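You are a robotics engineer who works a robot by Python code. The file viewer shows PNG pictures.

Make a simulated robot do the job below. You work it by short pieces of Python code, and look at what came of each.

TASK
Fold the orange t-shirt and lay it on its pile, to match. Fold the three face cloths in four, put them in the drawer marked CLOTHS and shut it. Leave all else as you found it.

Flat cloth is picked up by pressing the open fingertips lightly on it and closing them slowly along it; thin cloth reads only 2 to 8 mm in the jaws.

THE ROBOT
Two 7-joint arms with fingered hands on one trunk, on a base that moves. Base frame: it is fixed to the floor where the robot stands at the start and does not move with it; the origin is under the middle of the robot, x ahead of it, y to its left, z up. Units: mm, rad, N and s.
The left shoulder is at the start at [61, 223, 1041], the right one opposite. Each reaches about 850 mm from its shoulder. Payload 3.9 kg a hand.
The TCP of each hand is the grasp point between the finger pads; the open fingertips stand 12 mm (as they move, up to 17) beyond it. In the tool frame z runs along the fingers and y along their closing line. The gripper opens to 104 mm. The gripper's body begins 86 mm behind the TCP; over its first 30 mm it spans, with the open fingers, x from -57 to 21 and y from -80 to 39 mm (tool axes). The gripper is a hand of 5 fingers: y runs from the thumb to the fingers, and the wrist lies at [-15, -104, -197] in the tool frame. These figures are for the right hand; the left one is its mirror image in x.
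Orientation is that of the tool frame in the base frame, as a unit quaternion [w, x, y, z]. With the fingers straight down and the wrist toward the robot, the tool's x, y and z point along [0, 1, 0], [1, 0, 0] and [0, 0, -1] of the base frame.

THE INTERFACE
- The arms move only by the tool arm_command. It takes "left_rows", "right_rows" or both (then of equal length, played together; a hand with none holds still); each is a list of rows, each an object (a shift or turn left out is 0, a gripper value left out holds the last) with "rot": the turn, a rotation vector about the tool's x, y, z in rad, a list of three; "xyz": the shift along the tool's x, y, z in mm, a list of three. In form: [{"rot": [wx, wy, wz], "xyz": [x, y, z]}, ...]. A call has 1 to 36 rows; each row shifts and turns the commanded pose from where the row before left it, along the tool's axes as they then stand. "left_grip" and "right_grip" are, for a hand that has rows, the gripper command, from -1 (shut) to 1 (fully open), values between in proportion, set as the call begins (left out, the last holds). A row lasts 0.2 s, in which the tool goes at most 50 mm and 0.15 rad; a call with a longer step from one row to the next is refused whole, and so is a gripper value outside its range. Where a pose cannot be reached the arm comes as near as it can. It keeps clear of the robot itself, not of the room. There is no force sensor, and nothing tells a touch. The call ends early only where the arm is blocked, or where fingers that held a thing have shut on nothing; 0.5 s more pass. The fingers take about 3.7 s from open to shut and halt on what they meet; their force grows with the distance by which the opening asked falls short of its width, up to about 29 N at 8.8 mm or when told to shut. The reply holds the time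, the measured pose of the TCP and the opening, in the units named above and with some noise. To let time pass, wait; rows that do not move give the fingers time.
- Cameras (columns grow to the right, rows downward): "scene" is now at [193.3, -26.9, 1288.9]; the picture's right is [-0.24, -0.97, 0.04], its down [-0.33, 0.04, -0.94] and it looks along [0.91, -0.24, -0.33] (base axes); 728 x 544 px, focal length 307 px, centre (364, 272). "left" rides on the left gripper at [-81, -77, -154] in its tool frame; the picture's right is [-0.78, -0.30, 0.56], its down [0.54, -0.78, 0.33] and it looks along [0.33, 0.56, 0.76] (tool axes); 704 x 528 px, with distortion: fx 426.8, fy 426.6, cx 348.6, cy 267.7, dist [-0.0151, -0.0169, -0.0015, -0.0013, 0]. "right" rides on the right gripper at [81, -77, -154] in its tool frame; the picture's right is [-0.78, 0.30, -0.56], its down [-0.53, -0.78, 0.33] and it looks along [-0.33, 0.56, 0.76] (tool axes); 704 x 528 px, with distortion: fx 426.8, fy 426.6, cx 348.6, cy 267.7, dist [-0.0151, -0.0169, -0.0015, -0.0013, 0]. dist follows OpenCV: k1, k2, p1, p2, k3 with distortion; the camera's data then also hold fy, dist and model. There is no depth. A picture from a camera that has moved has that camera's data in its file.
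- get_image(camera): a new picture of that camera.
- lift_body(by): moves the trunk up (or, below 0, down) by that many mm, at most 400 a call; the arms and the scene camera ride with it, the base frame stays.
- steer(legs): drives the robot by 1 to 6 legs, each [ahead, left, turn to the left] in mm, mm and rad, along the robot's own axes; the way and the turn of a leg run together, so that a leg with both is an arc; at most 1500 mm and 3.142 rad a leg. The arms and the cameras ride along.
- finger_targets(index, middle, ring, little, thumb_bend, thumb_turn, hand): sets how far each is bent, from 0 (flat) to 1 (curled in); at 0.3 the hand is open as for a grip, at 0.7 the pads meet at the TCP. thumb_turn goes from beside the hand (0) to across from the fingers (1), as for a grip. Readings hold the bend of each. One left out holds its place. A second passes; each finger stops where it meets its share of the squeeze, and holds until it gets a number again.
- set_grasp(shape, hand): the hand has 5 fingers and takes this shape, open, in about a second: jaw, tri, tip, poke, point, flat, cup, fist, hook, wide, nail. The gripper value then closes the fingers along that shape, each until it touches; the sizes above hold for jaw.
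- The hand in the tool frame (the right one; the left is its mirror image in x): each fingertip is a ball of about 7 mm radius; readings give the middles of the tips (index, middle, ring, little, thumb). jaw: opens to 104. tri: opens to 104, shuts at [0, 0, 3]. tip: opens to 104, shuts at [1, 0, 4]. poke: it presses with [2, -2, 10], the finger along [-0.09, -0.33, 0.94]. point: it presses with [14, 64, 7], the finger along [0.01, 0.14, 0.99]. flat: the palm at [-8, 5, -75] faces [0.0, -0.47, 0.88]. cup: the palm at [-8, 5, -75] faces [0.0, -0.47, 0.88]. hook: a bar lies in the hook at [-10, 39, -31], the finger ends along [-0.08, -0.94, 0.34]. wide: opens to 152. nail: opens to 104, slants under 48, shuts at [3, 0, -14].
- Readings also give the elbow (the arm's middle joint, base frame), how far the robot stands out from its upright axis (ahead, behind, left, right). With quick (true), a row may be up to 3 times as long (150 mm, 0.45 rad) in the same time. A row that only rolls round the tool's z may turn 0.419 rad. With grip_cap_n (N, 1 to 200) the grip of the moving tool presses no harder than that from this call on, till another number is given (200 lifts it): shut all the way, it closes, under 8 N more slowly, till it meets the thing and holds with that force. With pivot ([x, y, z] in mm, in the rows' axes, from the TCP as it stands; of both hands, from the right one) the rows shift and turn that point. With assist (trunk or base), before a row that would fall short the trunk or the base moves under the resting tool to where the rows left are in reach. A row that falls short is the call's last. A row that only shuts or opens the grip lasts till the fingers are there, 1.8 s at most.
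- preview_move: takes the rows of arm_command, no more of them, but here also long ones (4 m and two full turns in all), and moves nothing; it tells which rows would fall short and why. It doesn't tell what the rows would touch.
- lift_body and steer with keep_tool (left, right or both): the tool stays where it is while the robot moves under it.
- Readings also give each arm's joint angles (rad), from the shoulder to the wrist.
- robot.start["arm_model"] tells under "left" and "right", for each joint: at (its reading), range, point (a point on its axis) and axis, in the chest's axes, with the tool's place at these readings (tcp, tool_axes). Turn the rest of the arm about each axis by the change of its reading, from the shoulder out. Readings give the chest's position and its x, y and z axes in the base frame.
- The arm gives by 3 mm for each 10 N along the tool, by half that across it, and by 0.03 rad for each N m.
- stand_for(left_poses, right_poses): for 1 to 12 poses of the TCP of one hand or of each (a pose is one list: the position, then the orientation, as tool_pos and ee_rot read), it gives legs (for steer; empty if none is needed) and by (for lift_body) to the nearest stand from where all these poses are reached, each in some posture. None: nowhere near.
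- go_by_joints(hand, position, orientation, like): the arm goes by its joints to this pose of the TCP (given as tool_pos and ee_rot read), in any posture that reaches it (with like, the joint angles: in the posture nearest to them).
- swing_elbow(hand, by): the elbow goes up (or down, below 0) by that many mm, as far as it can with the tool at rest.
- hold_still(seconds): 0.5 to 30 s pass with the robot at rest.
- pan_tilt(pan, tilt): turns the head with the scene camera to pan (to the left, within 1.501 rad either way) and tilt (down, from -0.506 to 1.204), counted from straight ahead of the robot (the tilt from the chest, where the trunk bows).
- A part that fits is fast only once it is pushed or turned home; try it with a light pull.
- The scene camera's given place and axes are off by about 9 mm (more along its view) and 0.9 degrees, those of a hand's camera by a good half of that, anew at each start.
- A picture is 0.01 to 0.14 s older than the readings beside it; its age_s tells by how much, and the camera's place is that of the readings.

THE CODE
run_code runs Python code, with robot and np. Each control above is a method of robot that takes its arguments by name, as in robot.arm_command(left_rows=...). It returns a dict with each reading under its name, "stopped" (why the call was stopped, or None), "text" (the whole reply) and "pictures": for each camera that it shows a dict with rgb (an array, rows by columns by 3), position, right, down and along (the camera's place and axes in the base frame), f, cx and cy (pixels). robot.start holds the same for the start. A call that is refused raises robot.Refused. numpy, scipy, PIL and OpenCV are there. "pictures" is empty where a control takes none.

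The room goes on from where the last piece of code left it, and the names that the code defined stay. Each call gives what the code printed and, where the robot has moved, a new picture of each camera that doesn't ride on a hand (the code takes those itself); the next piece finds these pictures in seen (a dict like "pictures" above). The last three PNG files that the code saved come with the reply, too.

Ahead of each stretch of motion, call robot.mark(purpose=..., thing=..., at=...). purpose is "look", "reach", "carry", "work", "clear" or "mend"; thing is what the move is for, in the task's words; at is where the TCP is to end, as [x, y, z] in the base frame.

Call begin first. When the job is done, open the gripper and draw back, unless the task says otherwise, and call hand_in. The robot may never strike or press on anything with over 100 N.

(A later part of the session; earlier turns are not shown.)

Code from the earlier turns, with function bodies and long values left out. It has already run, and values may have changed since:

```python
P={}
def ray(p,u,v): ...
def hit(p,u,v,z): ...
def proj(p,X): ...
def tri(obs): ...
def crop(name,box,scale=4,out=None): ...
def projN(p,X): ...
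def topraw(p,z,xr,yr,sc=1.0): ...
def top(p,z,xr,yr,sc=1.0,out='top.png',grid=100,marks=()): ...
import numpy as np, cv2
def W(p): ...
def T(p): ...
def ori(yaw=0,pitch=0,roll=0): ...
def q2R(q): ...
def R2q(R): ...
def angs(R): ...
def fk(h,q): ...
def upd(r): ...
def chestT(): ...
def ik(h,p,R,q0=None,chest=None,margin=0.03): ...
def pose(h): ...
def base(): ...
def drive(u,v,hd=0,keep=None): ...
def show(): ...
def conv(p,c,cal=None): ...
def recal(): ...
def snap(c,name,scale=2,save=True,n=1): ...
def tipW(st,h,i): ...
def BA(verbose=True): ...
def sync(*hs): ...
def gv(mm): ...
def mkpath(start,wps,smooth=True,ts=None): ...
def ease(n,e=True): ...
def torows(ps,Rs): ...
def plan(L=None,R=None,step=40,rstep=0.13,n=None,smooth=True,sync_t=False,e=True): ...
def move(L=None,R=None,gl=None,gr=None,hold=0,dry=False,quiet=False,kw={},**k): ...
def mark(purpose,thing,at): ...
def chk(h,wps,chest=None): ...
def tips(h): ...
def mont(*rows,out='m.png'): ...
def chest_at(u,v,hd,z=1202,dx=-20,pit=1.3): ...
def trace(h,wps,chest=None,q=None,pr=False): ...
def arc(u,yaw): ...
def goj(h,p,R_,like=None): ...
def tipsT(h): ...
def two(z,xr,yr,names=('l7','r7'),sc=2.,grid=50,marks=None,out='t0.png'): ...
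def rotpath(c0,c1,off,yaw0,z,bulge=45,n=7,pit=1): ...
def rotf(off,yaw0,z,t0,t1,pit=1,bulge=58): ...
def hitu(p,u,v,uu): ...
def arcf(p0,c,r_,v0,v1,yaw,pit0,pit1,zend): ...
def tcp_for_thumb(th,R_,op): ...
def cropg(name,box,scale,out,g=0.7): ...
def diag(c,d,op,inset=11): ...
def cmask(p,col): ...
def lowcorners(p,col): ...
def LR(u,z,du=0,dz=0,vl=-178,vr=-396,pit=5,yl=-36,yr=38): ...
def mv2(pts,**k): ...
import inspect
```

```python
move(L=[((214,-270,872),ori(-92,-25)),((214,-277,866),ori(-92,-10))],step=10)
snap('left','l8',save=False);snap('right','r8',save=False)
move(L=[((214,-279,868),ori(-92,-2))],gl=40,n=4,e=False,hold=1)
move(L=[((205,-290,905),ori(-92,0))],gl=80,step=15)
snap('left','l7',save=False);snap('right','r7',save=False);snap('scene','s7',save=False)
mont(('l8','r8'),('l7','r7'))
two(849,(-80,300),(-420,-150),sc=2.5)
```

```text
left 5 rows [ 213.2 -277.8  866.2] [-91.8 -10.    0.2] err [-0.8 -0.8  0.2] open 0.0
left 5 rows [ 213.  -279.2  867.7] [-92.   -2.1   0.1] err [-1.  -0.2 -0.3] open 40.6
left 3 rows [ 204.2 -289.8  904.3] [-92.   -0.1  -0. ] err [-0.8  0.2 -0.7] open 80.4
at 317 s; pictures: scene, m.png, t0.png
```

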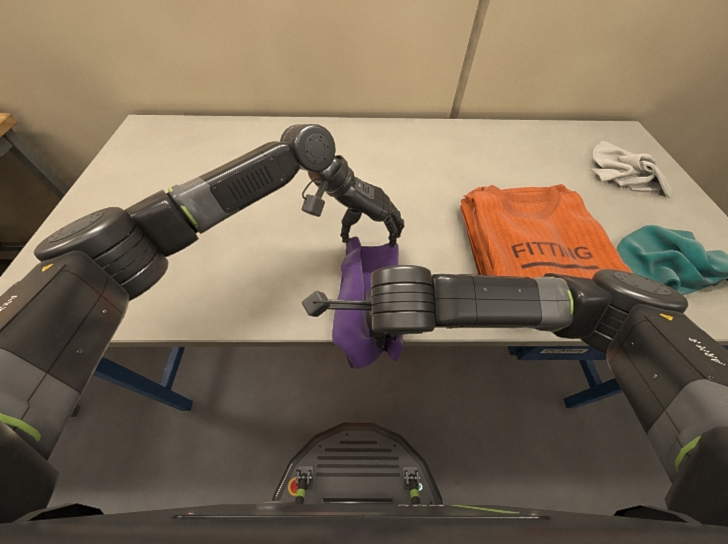

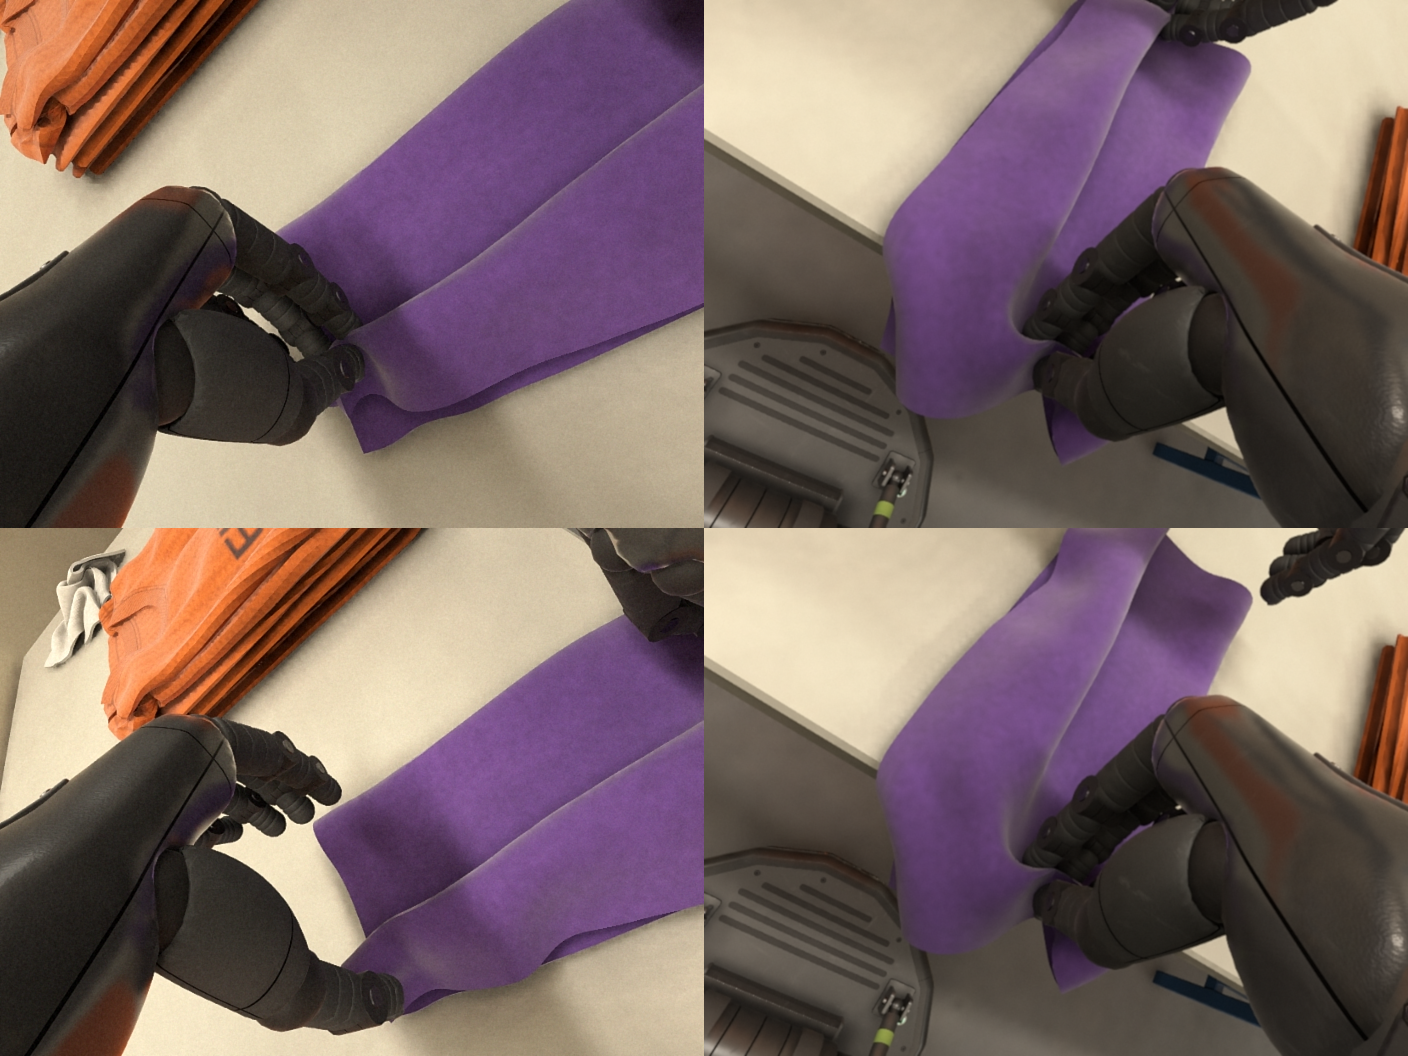

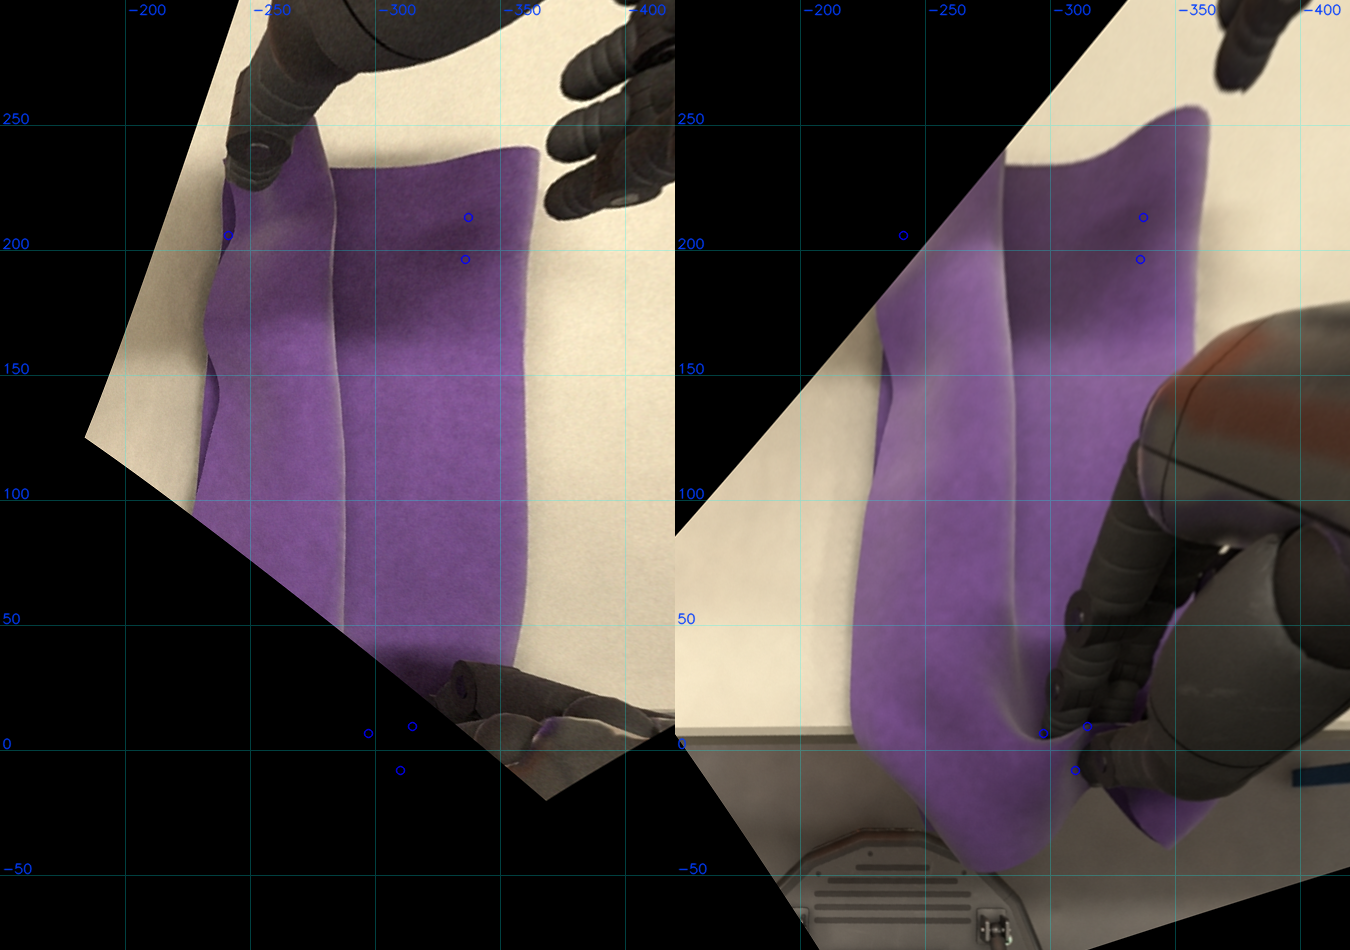

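```python
snap('left','l7',save=False,n=3);snap('scene','s7',save=False,n=3)
crop('l7',(220,260,620,528),3,'c1.png')
crop('s7',(310,200,440,380),7,'c2.png')
print(tipsT('left'))
```

```text
[[ 196.5 -336.   900. ]
 [ 213.2 -337.3  900.5]
 [ 230.1 -337.3  903.4]
 [ 244.5 -338.9  919.5]
 [ 206.1 -241.3  901.4]]
at 317 s; pictures: c1.png, c2.png
```

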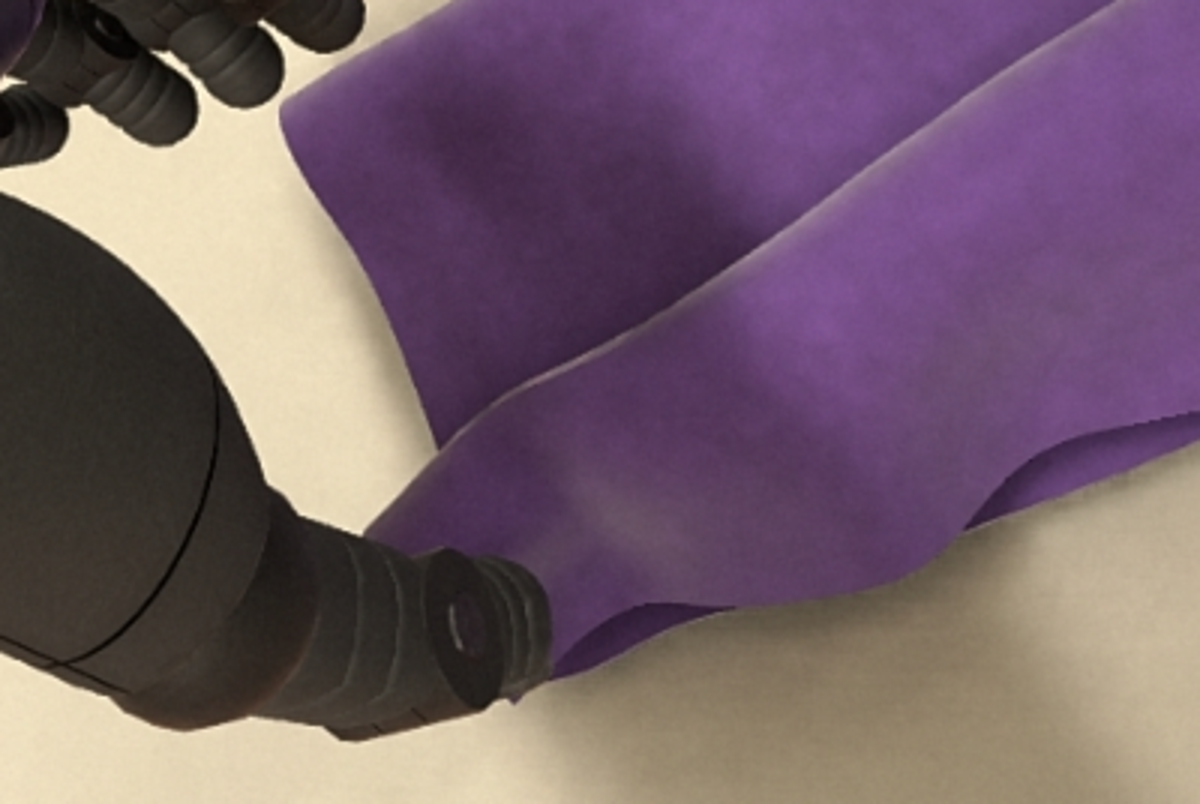

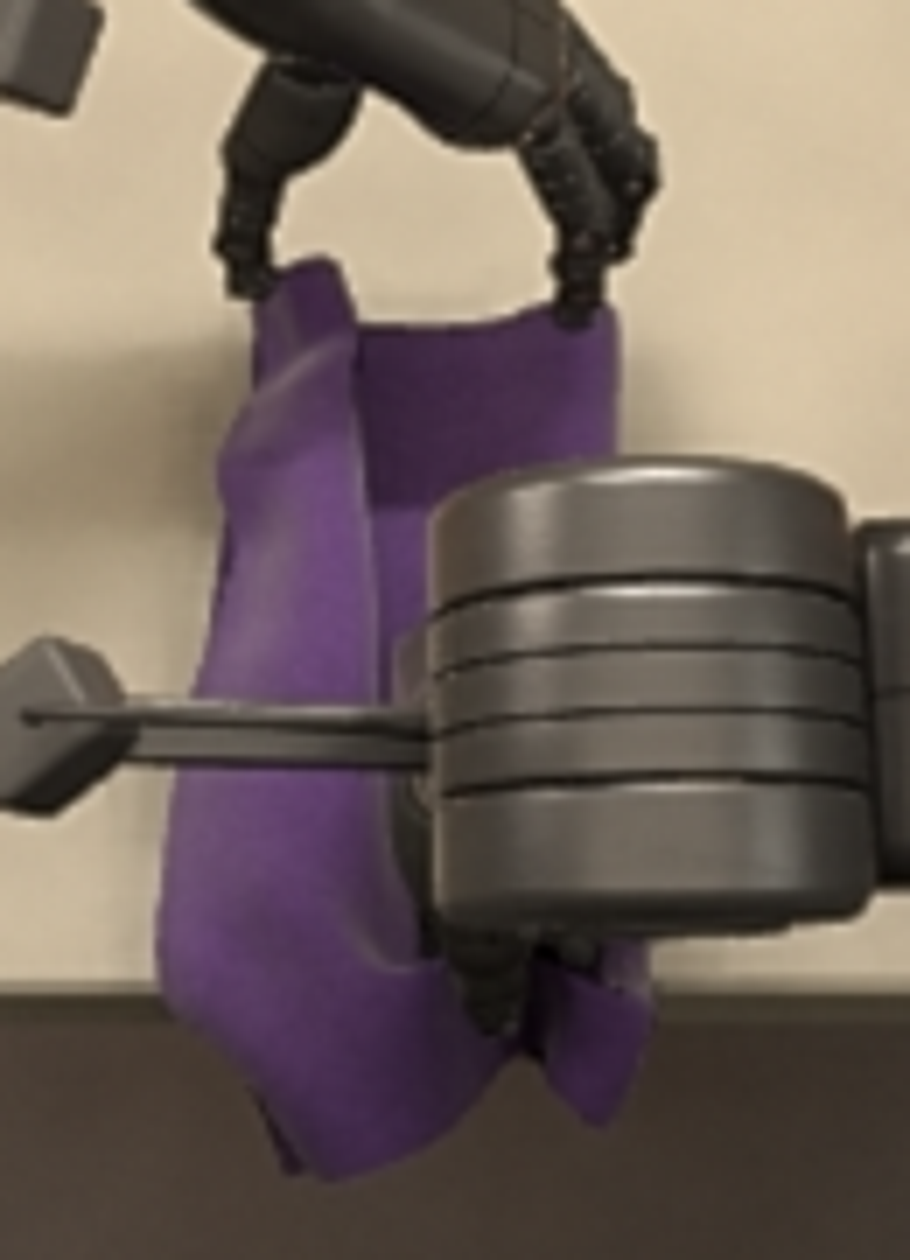

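```python
mark('mend','purple face cloth: smooth the ridge',(196,-297,856))
Rp=ori(-92,0)
move(L=[((196,-276,880),Rp)],gl=48,n=5)
move(L=[((196,-276,857),Rp)],step=12)
snap('left','l8',save=False)
move(L=[((195.3,-296.5,857),Rp)],gl=89,n=6,e=False,hold=1)
snap('left','l7',save=False);snap('right','r7',save=False)
mont(('l8','l7'))
two(849,(-80,300),(-420,-150),sc=2.5)
```

```text
left 5 rows [ 195.1 -275.9  880. ] [-92.   -0.1  -0. ] err [-0.9  0.1  0. ] open 47.5
left 2 rows [ 195.2 -275.9  858.2] [-92.  -0.   0.] err [-0.8  0.1  1.2] open 48.3
left 7 rows [ 193.8 -297.5  858.2] [-92.    0.1   0. ] err [-1.5 -1.   1.2] open 88.3
at 321 s; pictures: scene, m.png, t0.png
```

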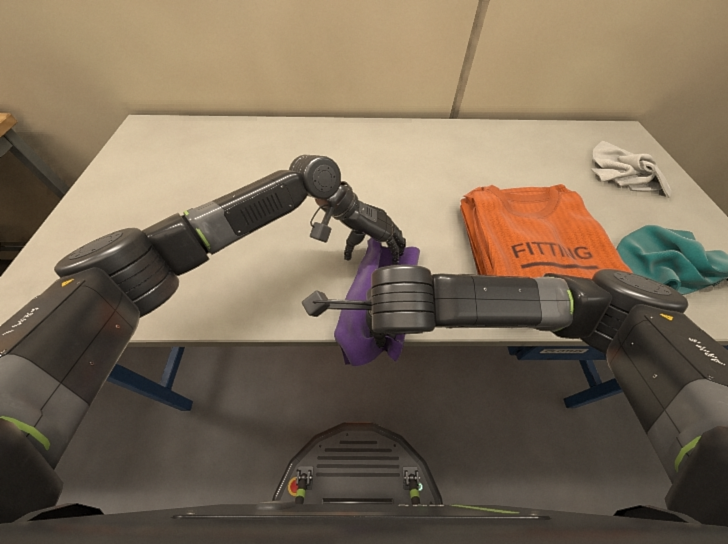

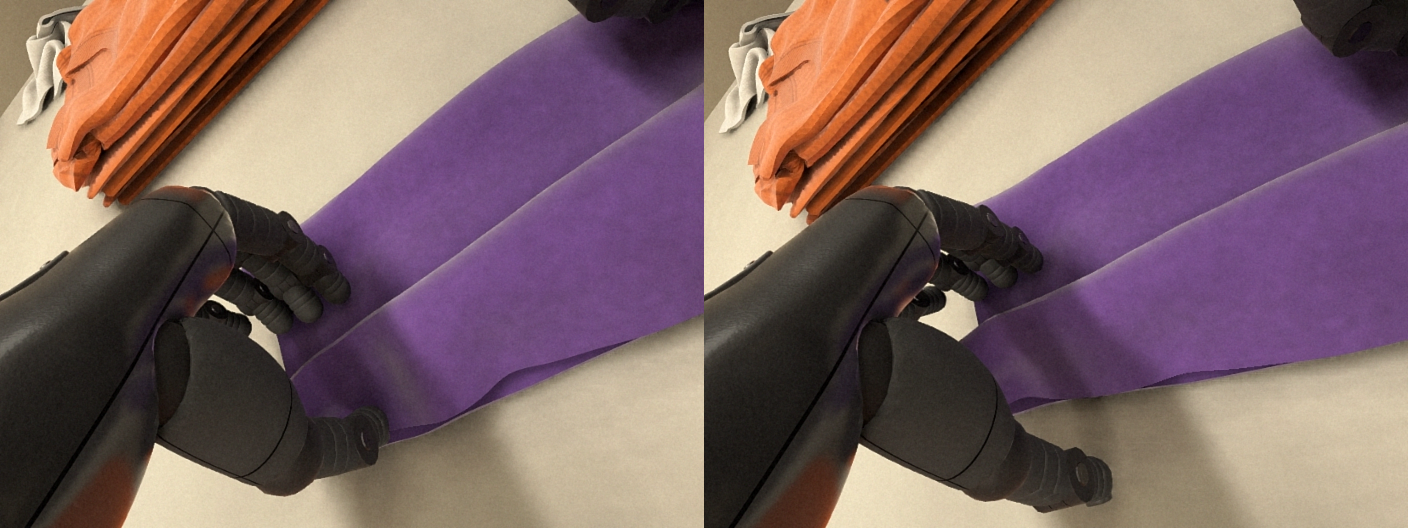

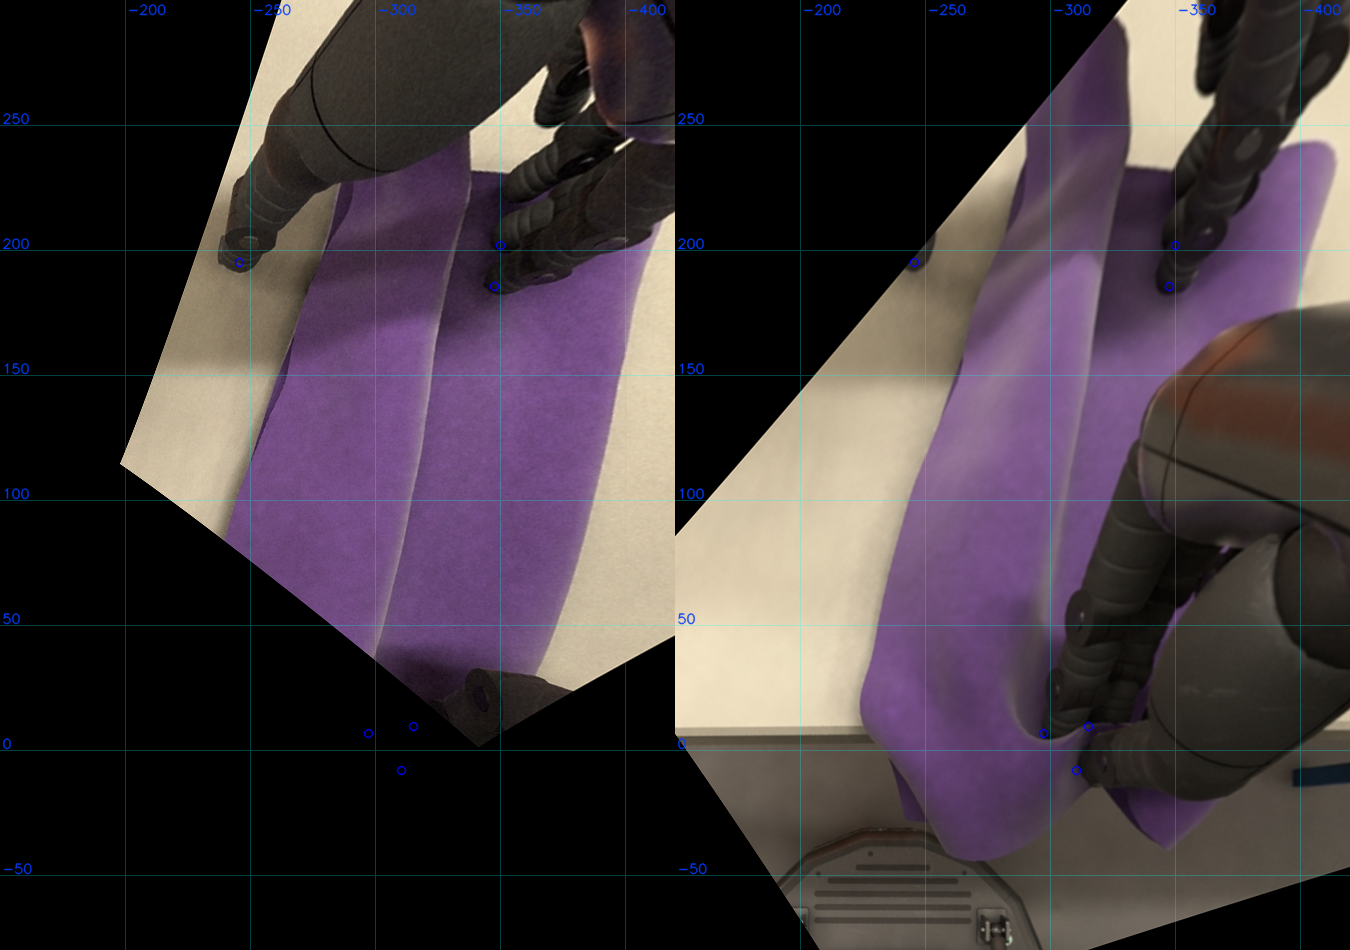

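```python
mark('mend','purple face cloth: let go to refold',(20,-370,950))
move(R=[((8,-303,870),ori(0,-8))],gr=46,n=5,e=False)
move(R=[((15,-320,910),ori(0,0)),((25,-370,950),ori(0,0))],step=30)
snap('left','l7',save=False);snap('right','r7',save=False,n=2);snap('scene','s7',save=False,n=3)
mont(('l7','r7'))
crop('s7',(310,200,440,380),6,'c2.png')
two(849,(-80,300),(-450,-150),sc=2.3)
```

```text
right 5 rows [   9.4 -303.2  869.9] [-0.1 -8.   0.1] err [ 1.4 -0.2 -0.1] open 46.6
right 5 rows [  25.6 -370.7  950.5] [ 0.  -0.3  0.3] err [ 0.6 -0.7  0.5] open 46.6
at 325 s; pictures: scene, m.png, c2.png, t0.png
```

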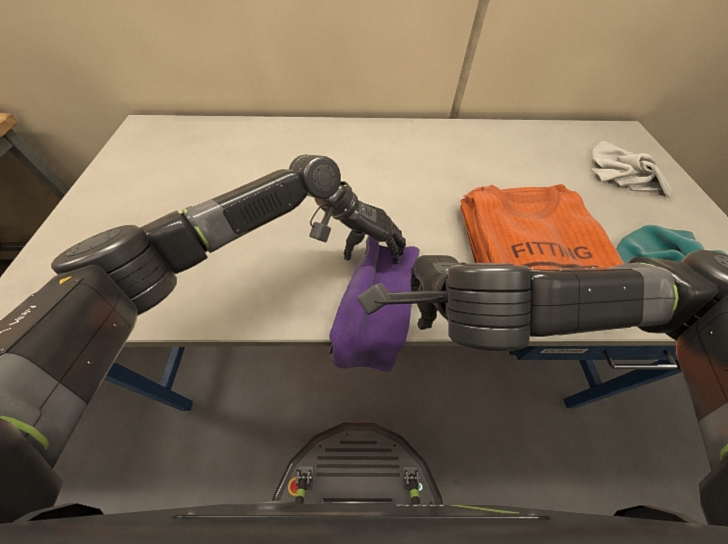

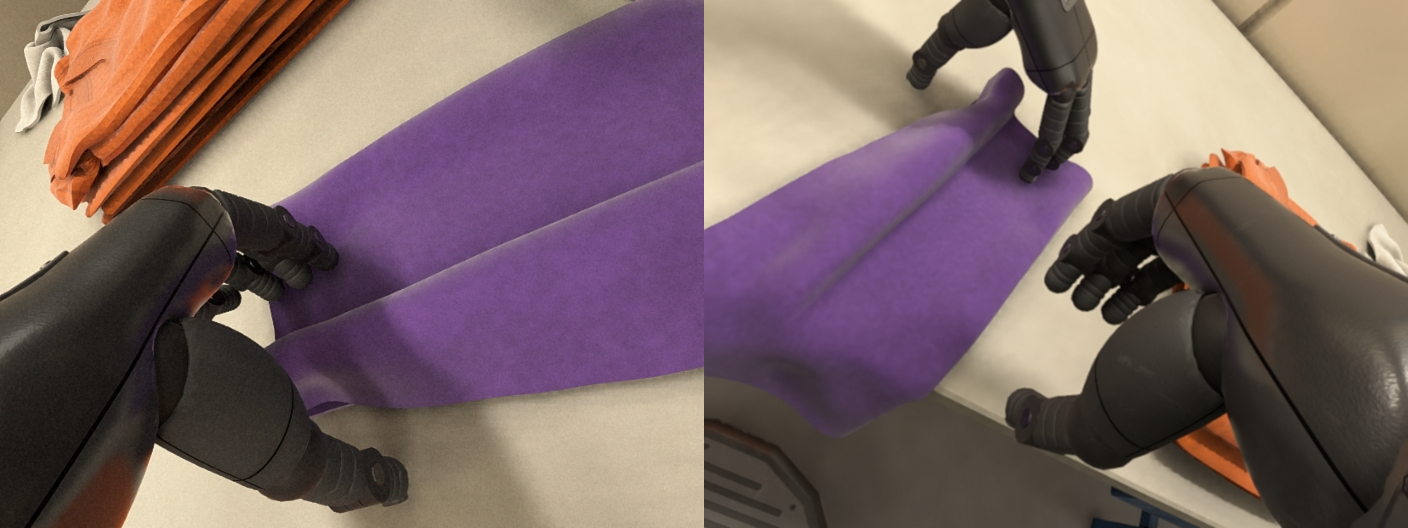

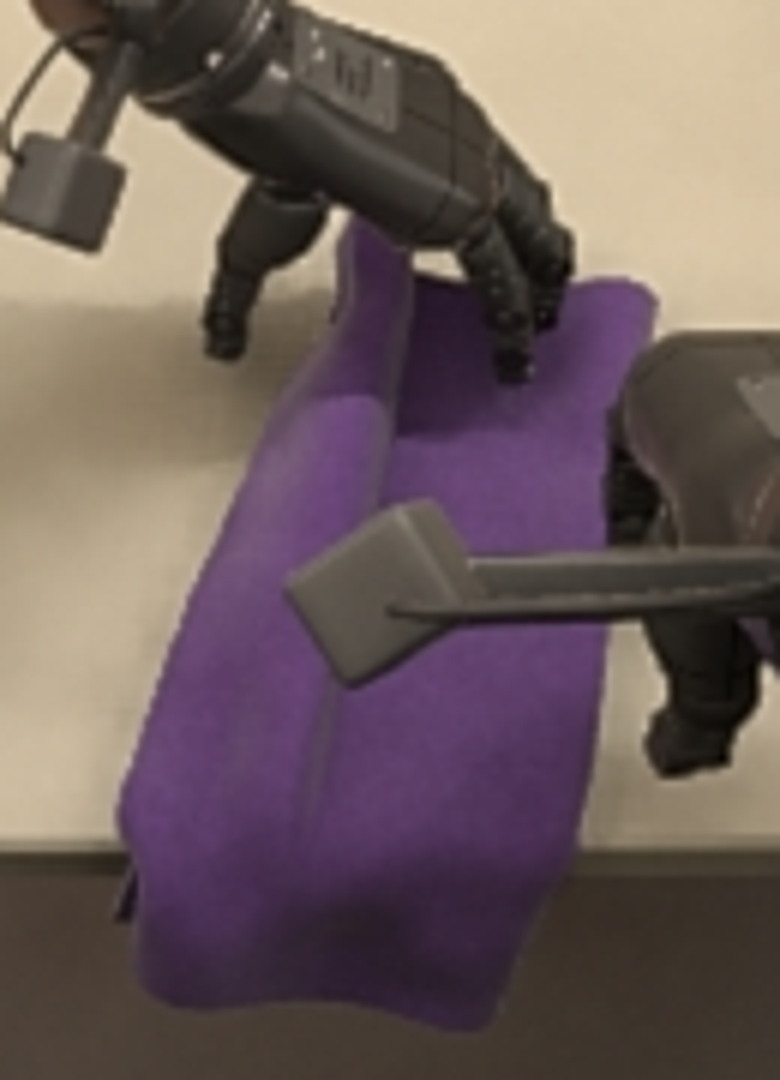

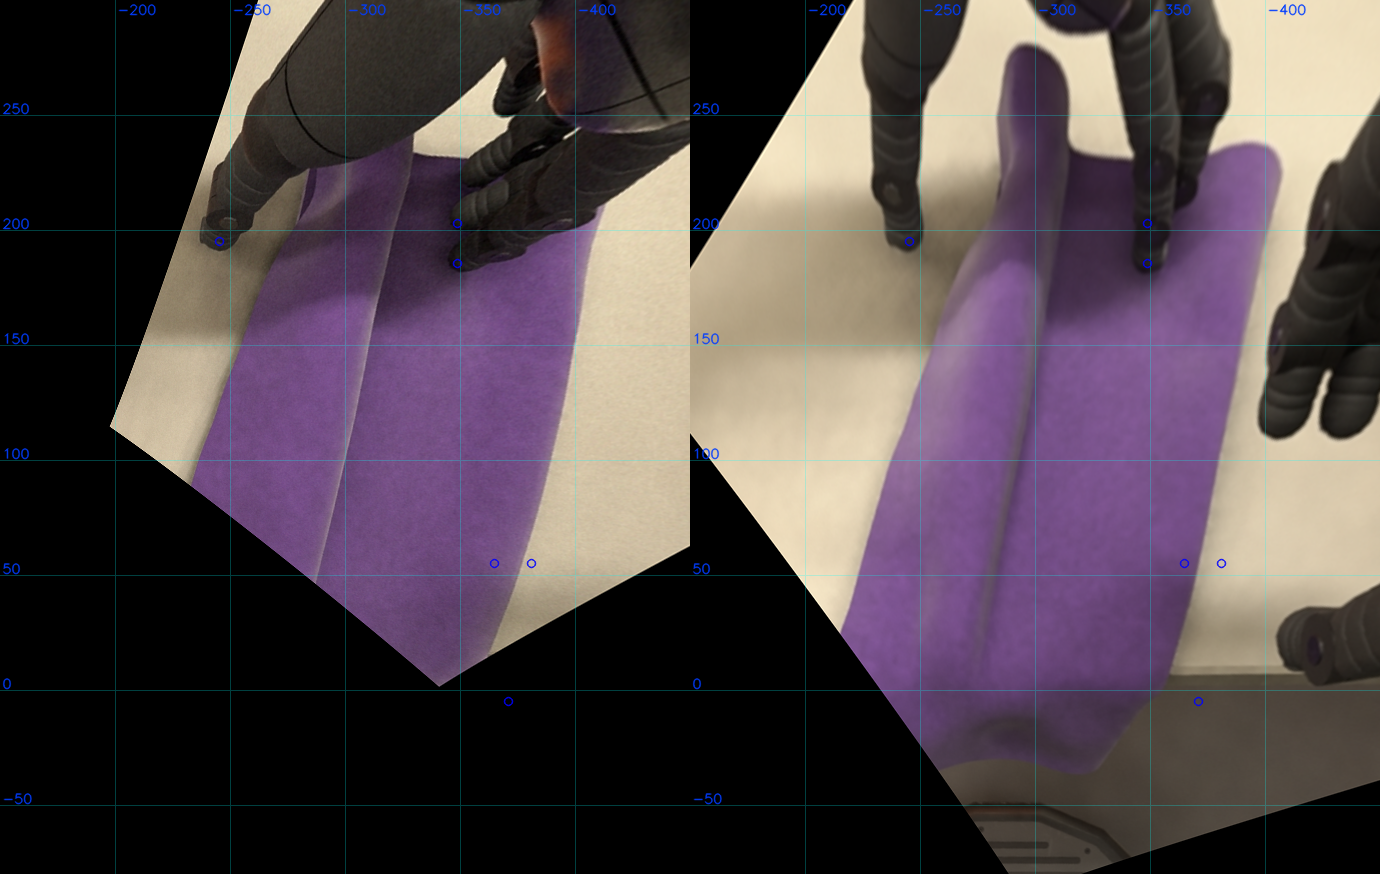

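```python
mark('mend','purple face cloth: take two corners',(212,-302,885))
move(L=[((195,-292,915),ori(-92,0)),((205,-220,935),ori(-100,0)),((225,-150,925),ori(-105,0))],
     R=[((45,-385,955),ori(10,0)),((130,-385,950),ori(45,0)),((205,-325,935),ori(80,0))],gl=44,gr=50,step=40)
snap('left','l7',save=False,n=2);snap('right','r7',save=False,n=2);snap('scene','s7',save=False,n=3)
mont(('l7','r7'))
crop('s7',(310,200,440,380),6,'c2.png')
```

```text
left 13 rows [ 223.3 -149.3  925.1] [-104.6    0.4   -0. ] err [-1.7  0.7  0.1] open 43.2
right 13 rows [ 205.7 -324.7  935.2] [79.9  0.2  0. ] err [0.7 0.3 0.2] open 49.6
at 328 s; pictures: scene, m.png, c2.png
```

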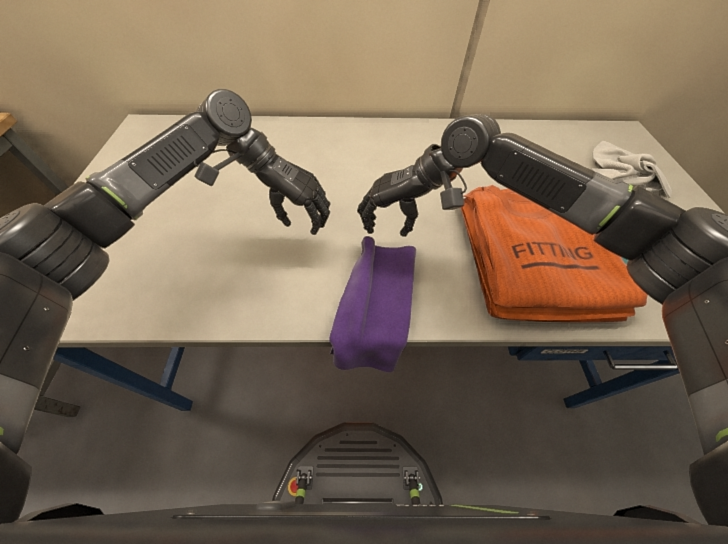

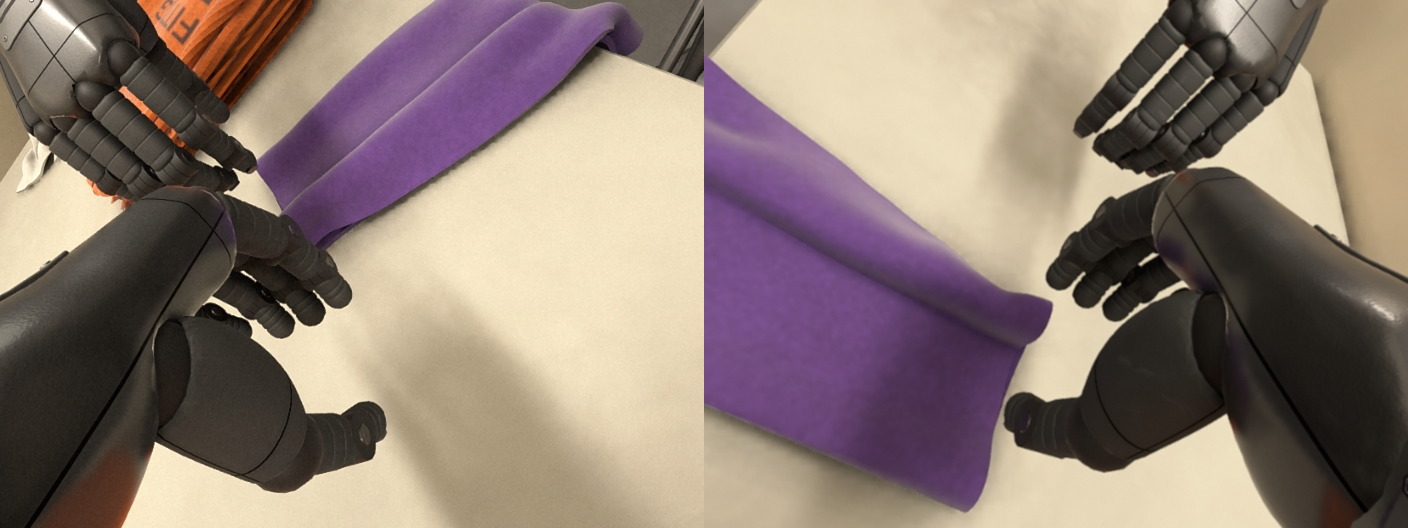

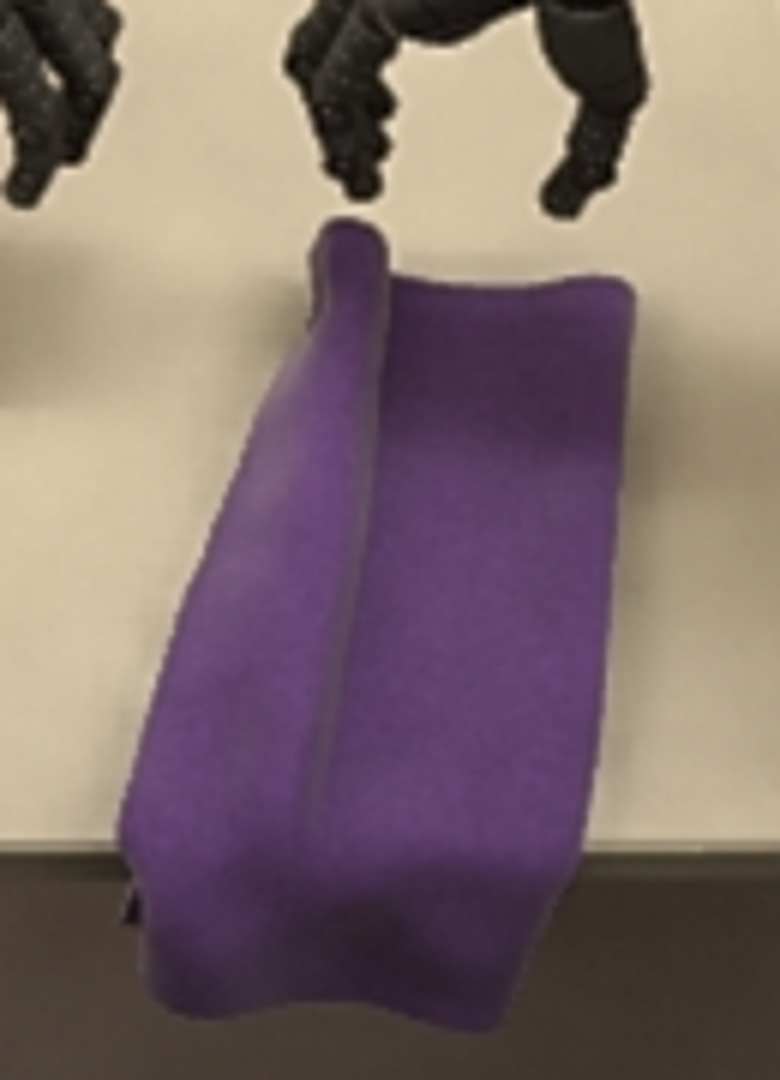

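```python
print(tri([(P['s7'],310+345/6,200+217/6),(P['r7'],1053-704,303)]))
print(tri([(P['s7'],310+388/6,200+245/6),(P['r7'],1036-704,346)]))
print(hit(P['r7'],1026-704,348,849),hit(P['r7'],968-704,512,850))
print(hit(P['l7'],325,250,845))
crop('r7',(200,220,420,400),5,'c1.png')
crop('l7',(250,140,450,280),5,'c2.png')
```

```text
(array([ 226.2, -287. ,  891.3]), [0.7789046436359369, 0.7789046436360196])
(array([ 236.3, -304.1,  863.4]), [0.2457492982582914, 0.24574929825834338])
[ 237.5 -302.1  849. ] [ 222.7 -398.1  850. ]
[ 223. -274.  845.]
at 328 s; pictures: c1.png, c2.png
```

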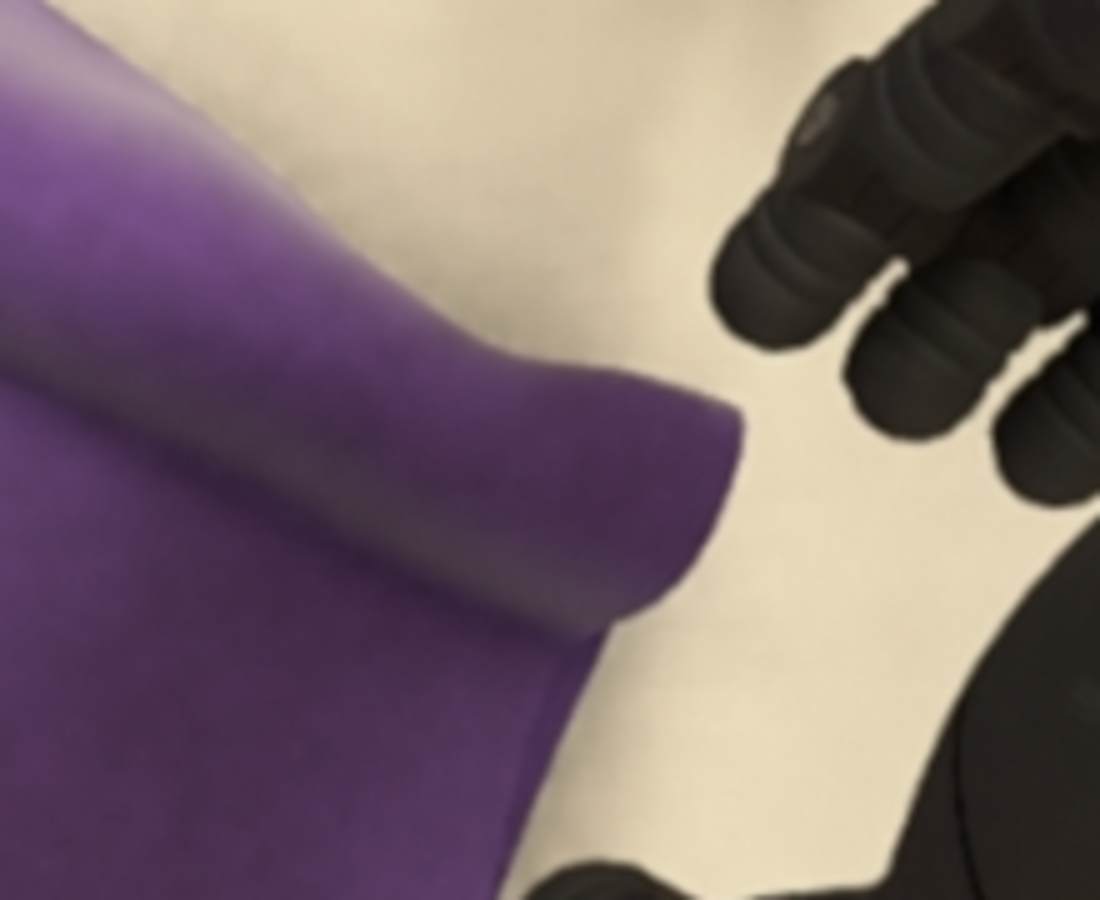

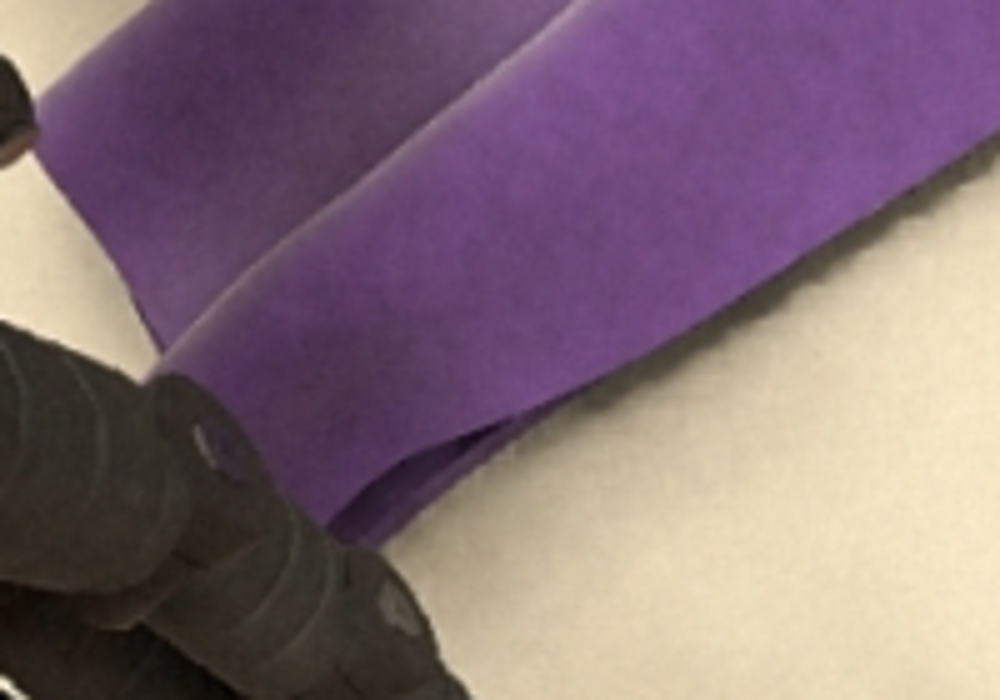

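```python
Rr=ori(82,0)
move(R=[((213,-291,900),Rr),((214,-290,873),Rr)],step=20)
snap('right','r8',save=False)
move(R=[((214,-290,873),Rr)],gr=0,n=6,e=False,hold=3)
move(R=[((210,-320,915),ori(82,0)),((195,-400,935),ori(80,0)),((180,-440,925),ori(78,0))],step=28)
snap('left','l7',save=False,n=2);snap('right','r7',save=False,n=2);snap('scene','s7',save=False,n=3)
mont(('l7','r7'),('r8','r8'))
top(P['s7'],845,(-80,320),(-520,-150),sc=2.2,out='t1.png',grid=50)
```

```text
right 6 rows [ 215.3 -290.1  873.1] [81.9  0.1  0.2] err [ 1.3 -0.1  0.1] open 49.6
right 9 rows [ 215.2 -290.1  873.2] [81.9  0.1  0.2] err [ 1.2 -0.1  0.2] open 0.0
right 8 rows [ 181.  -441.2  924.9] [77.9  0.  -0.1] err [ 1.  -1.2 -0.1] open 0.0
at 337 s; pictures: scene, m.png, t1.png
```

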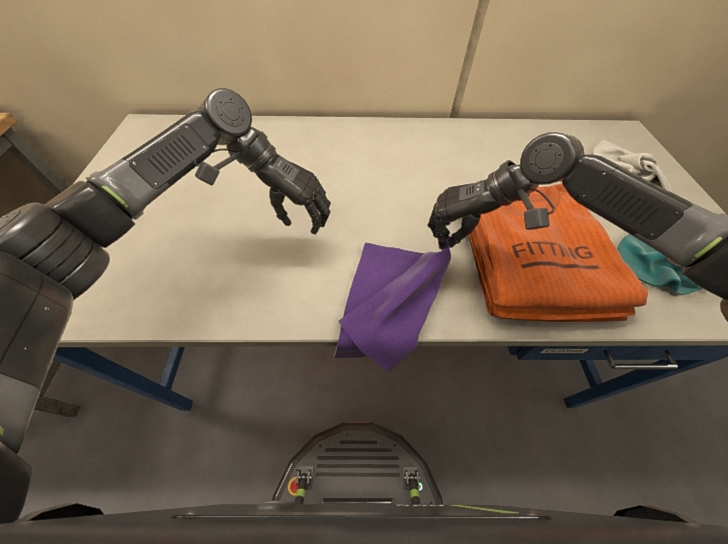

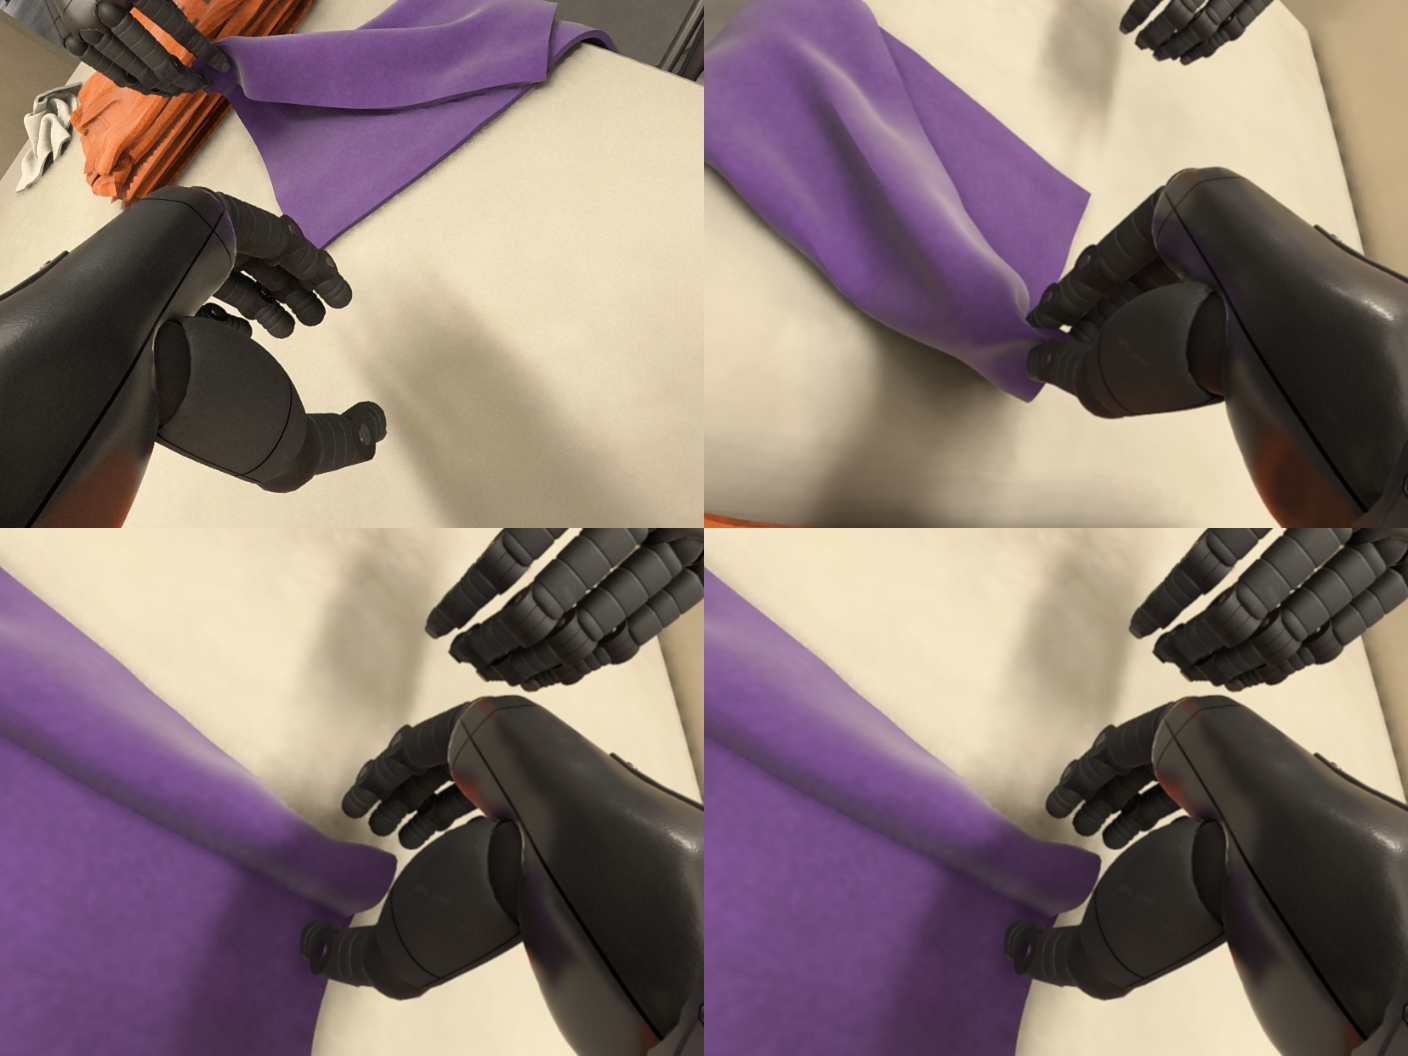

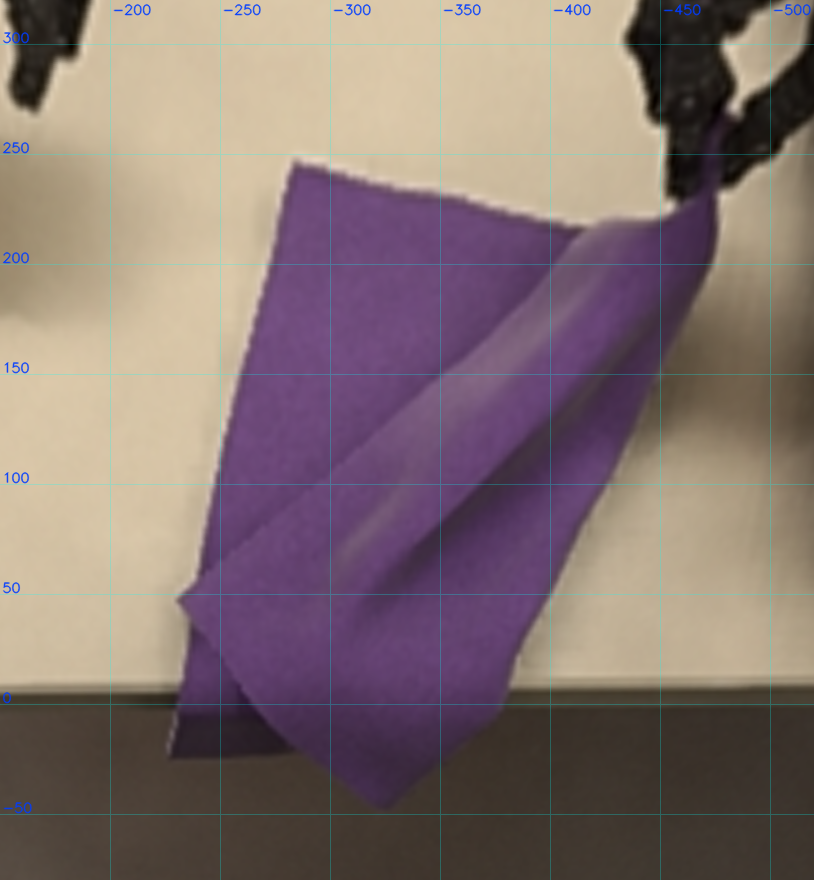

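```python
print(hit(P['r7'],1090-704,194,845))
Rl=ori(-115,1.5)
pB=tcp_for_thumb(np.array([234,-290,851.]),Rl,42);print(pB)
pB[2]=851.3
mark('mend','purple face cloth: second corner',pB)
move(L=[((226,-250,915),ori(-110,1)),((pB[0],pB[1],872),Rl)],R=[((176,-448,930),ori(75,0)),((172,-456,934),ori(70,0))],gl=42,step=35)
snap('left','l7',save=False);snap('right','r7',save=False)
two(845,(120,300),(-450,-220),sc=3)
```

```text
[ 244.  -281.2  845. ]
[ 222.2 -315.3  854.7]
left 7 rows [ 220.6 -315.9  871.4] [-115.     1.5   -0.3] err [-1.6 -0.6 -0.6] open 42.1
right 7 rows [ 172.9 -457.   933.3] [70.2  0.1  0.1] err [ 0.9 -1.  -0.7] open 0.0
at 339 s; pictures: scene, t0.png
```

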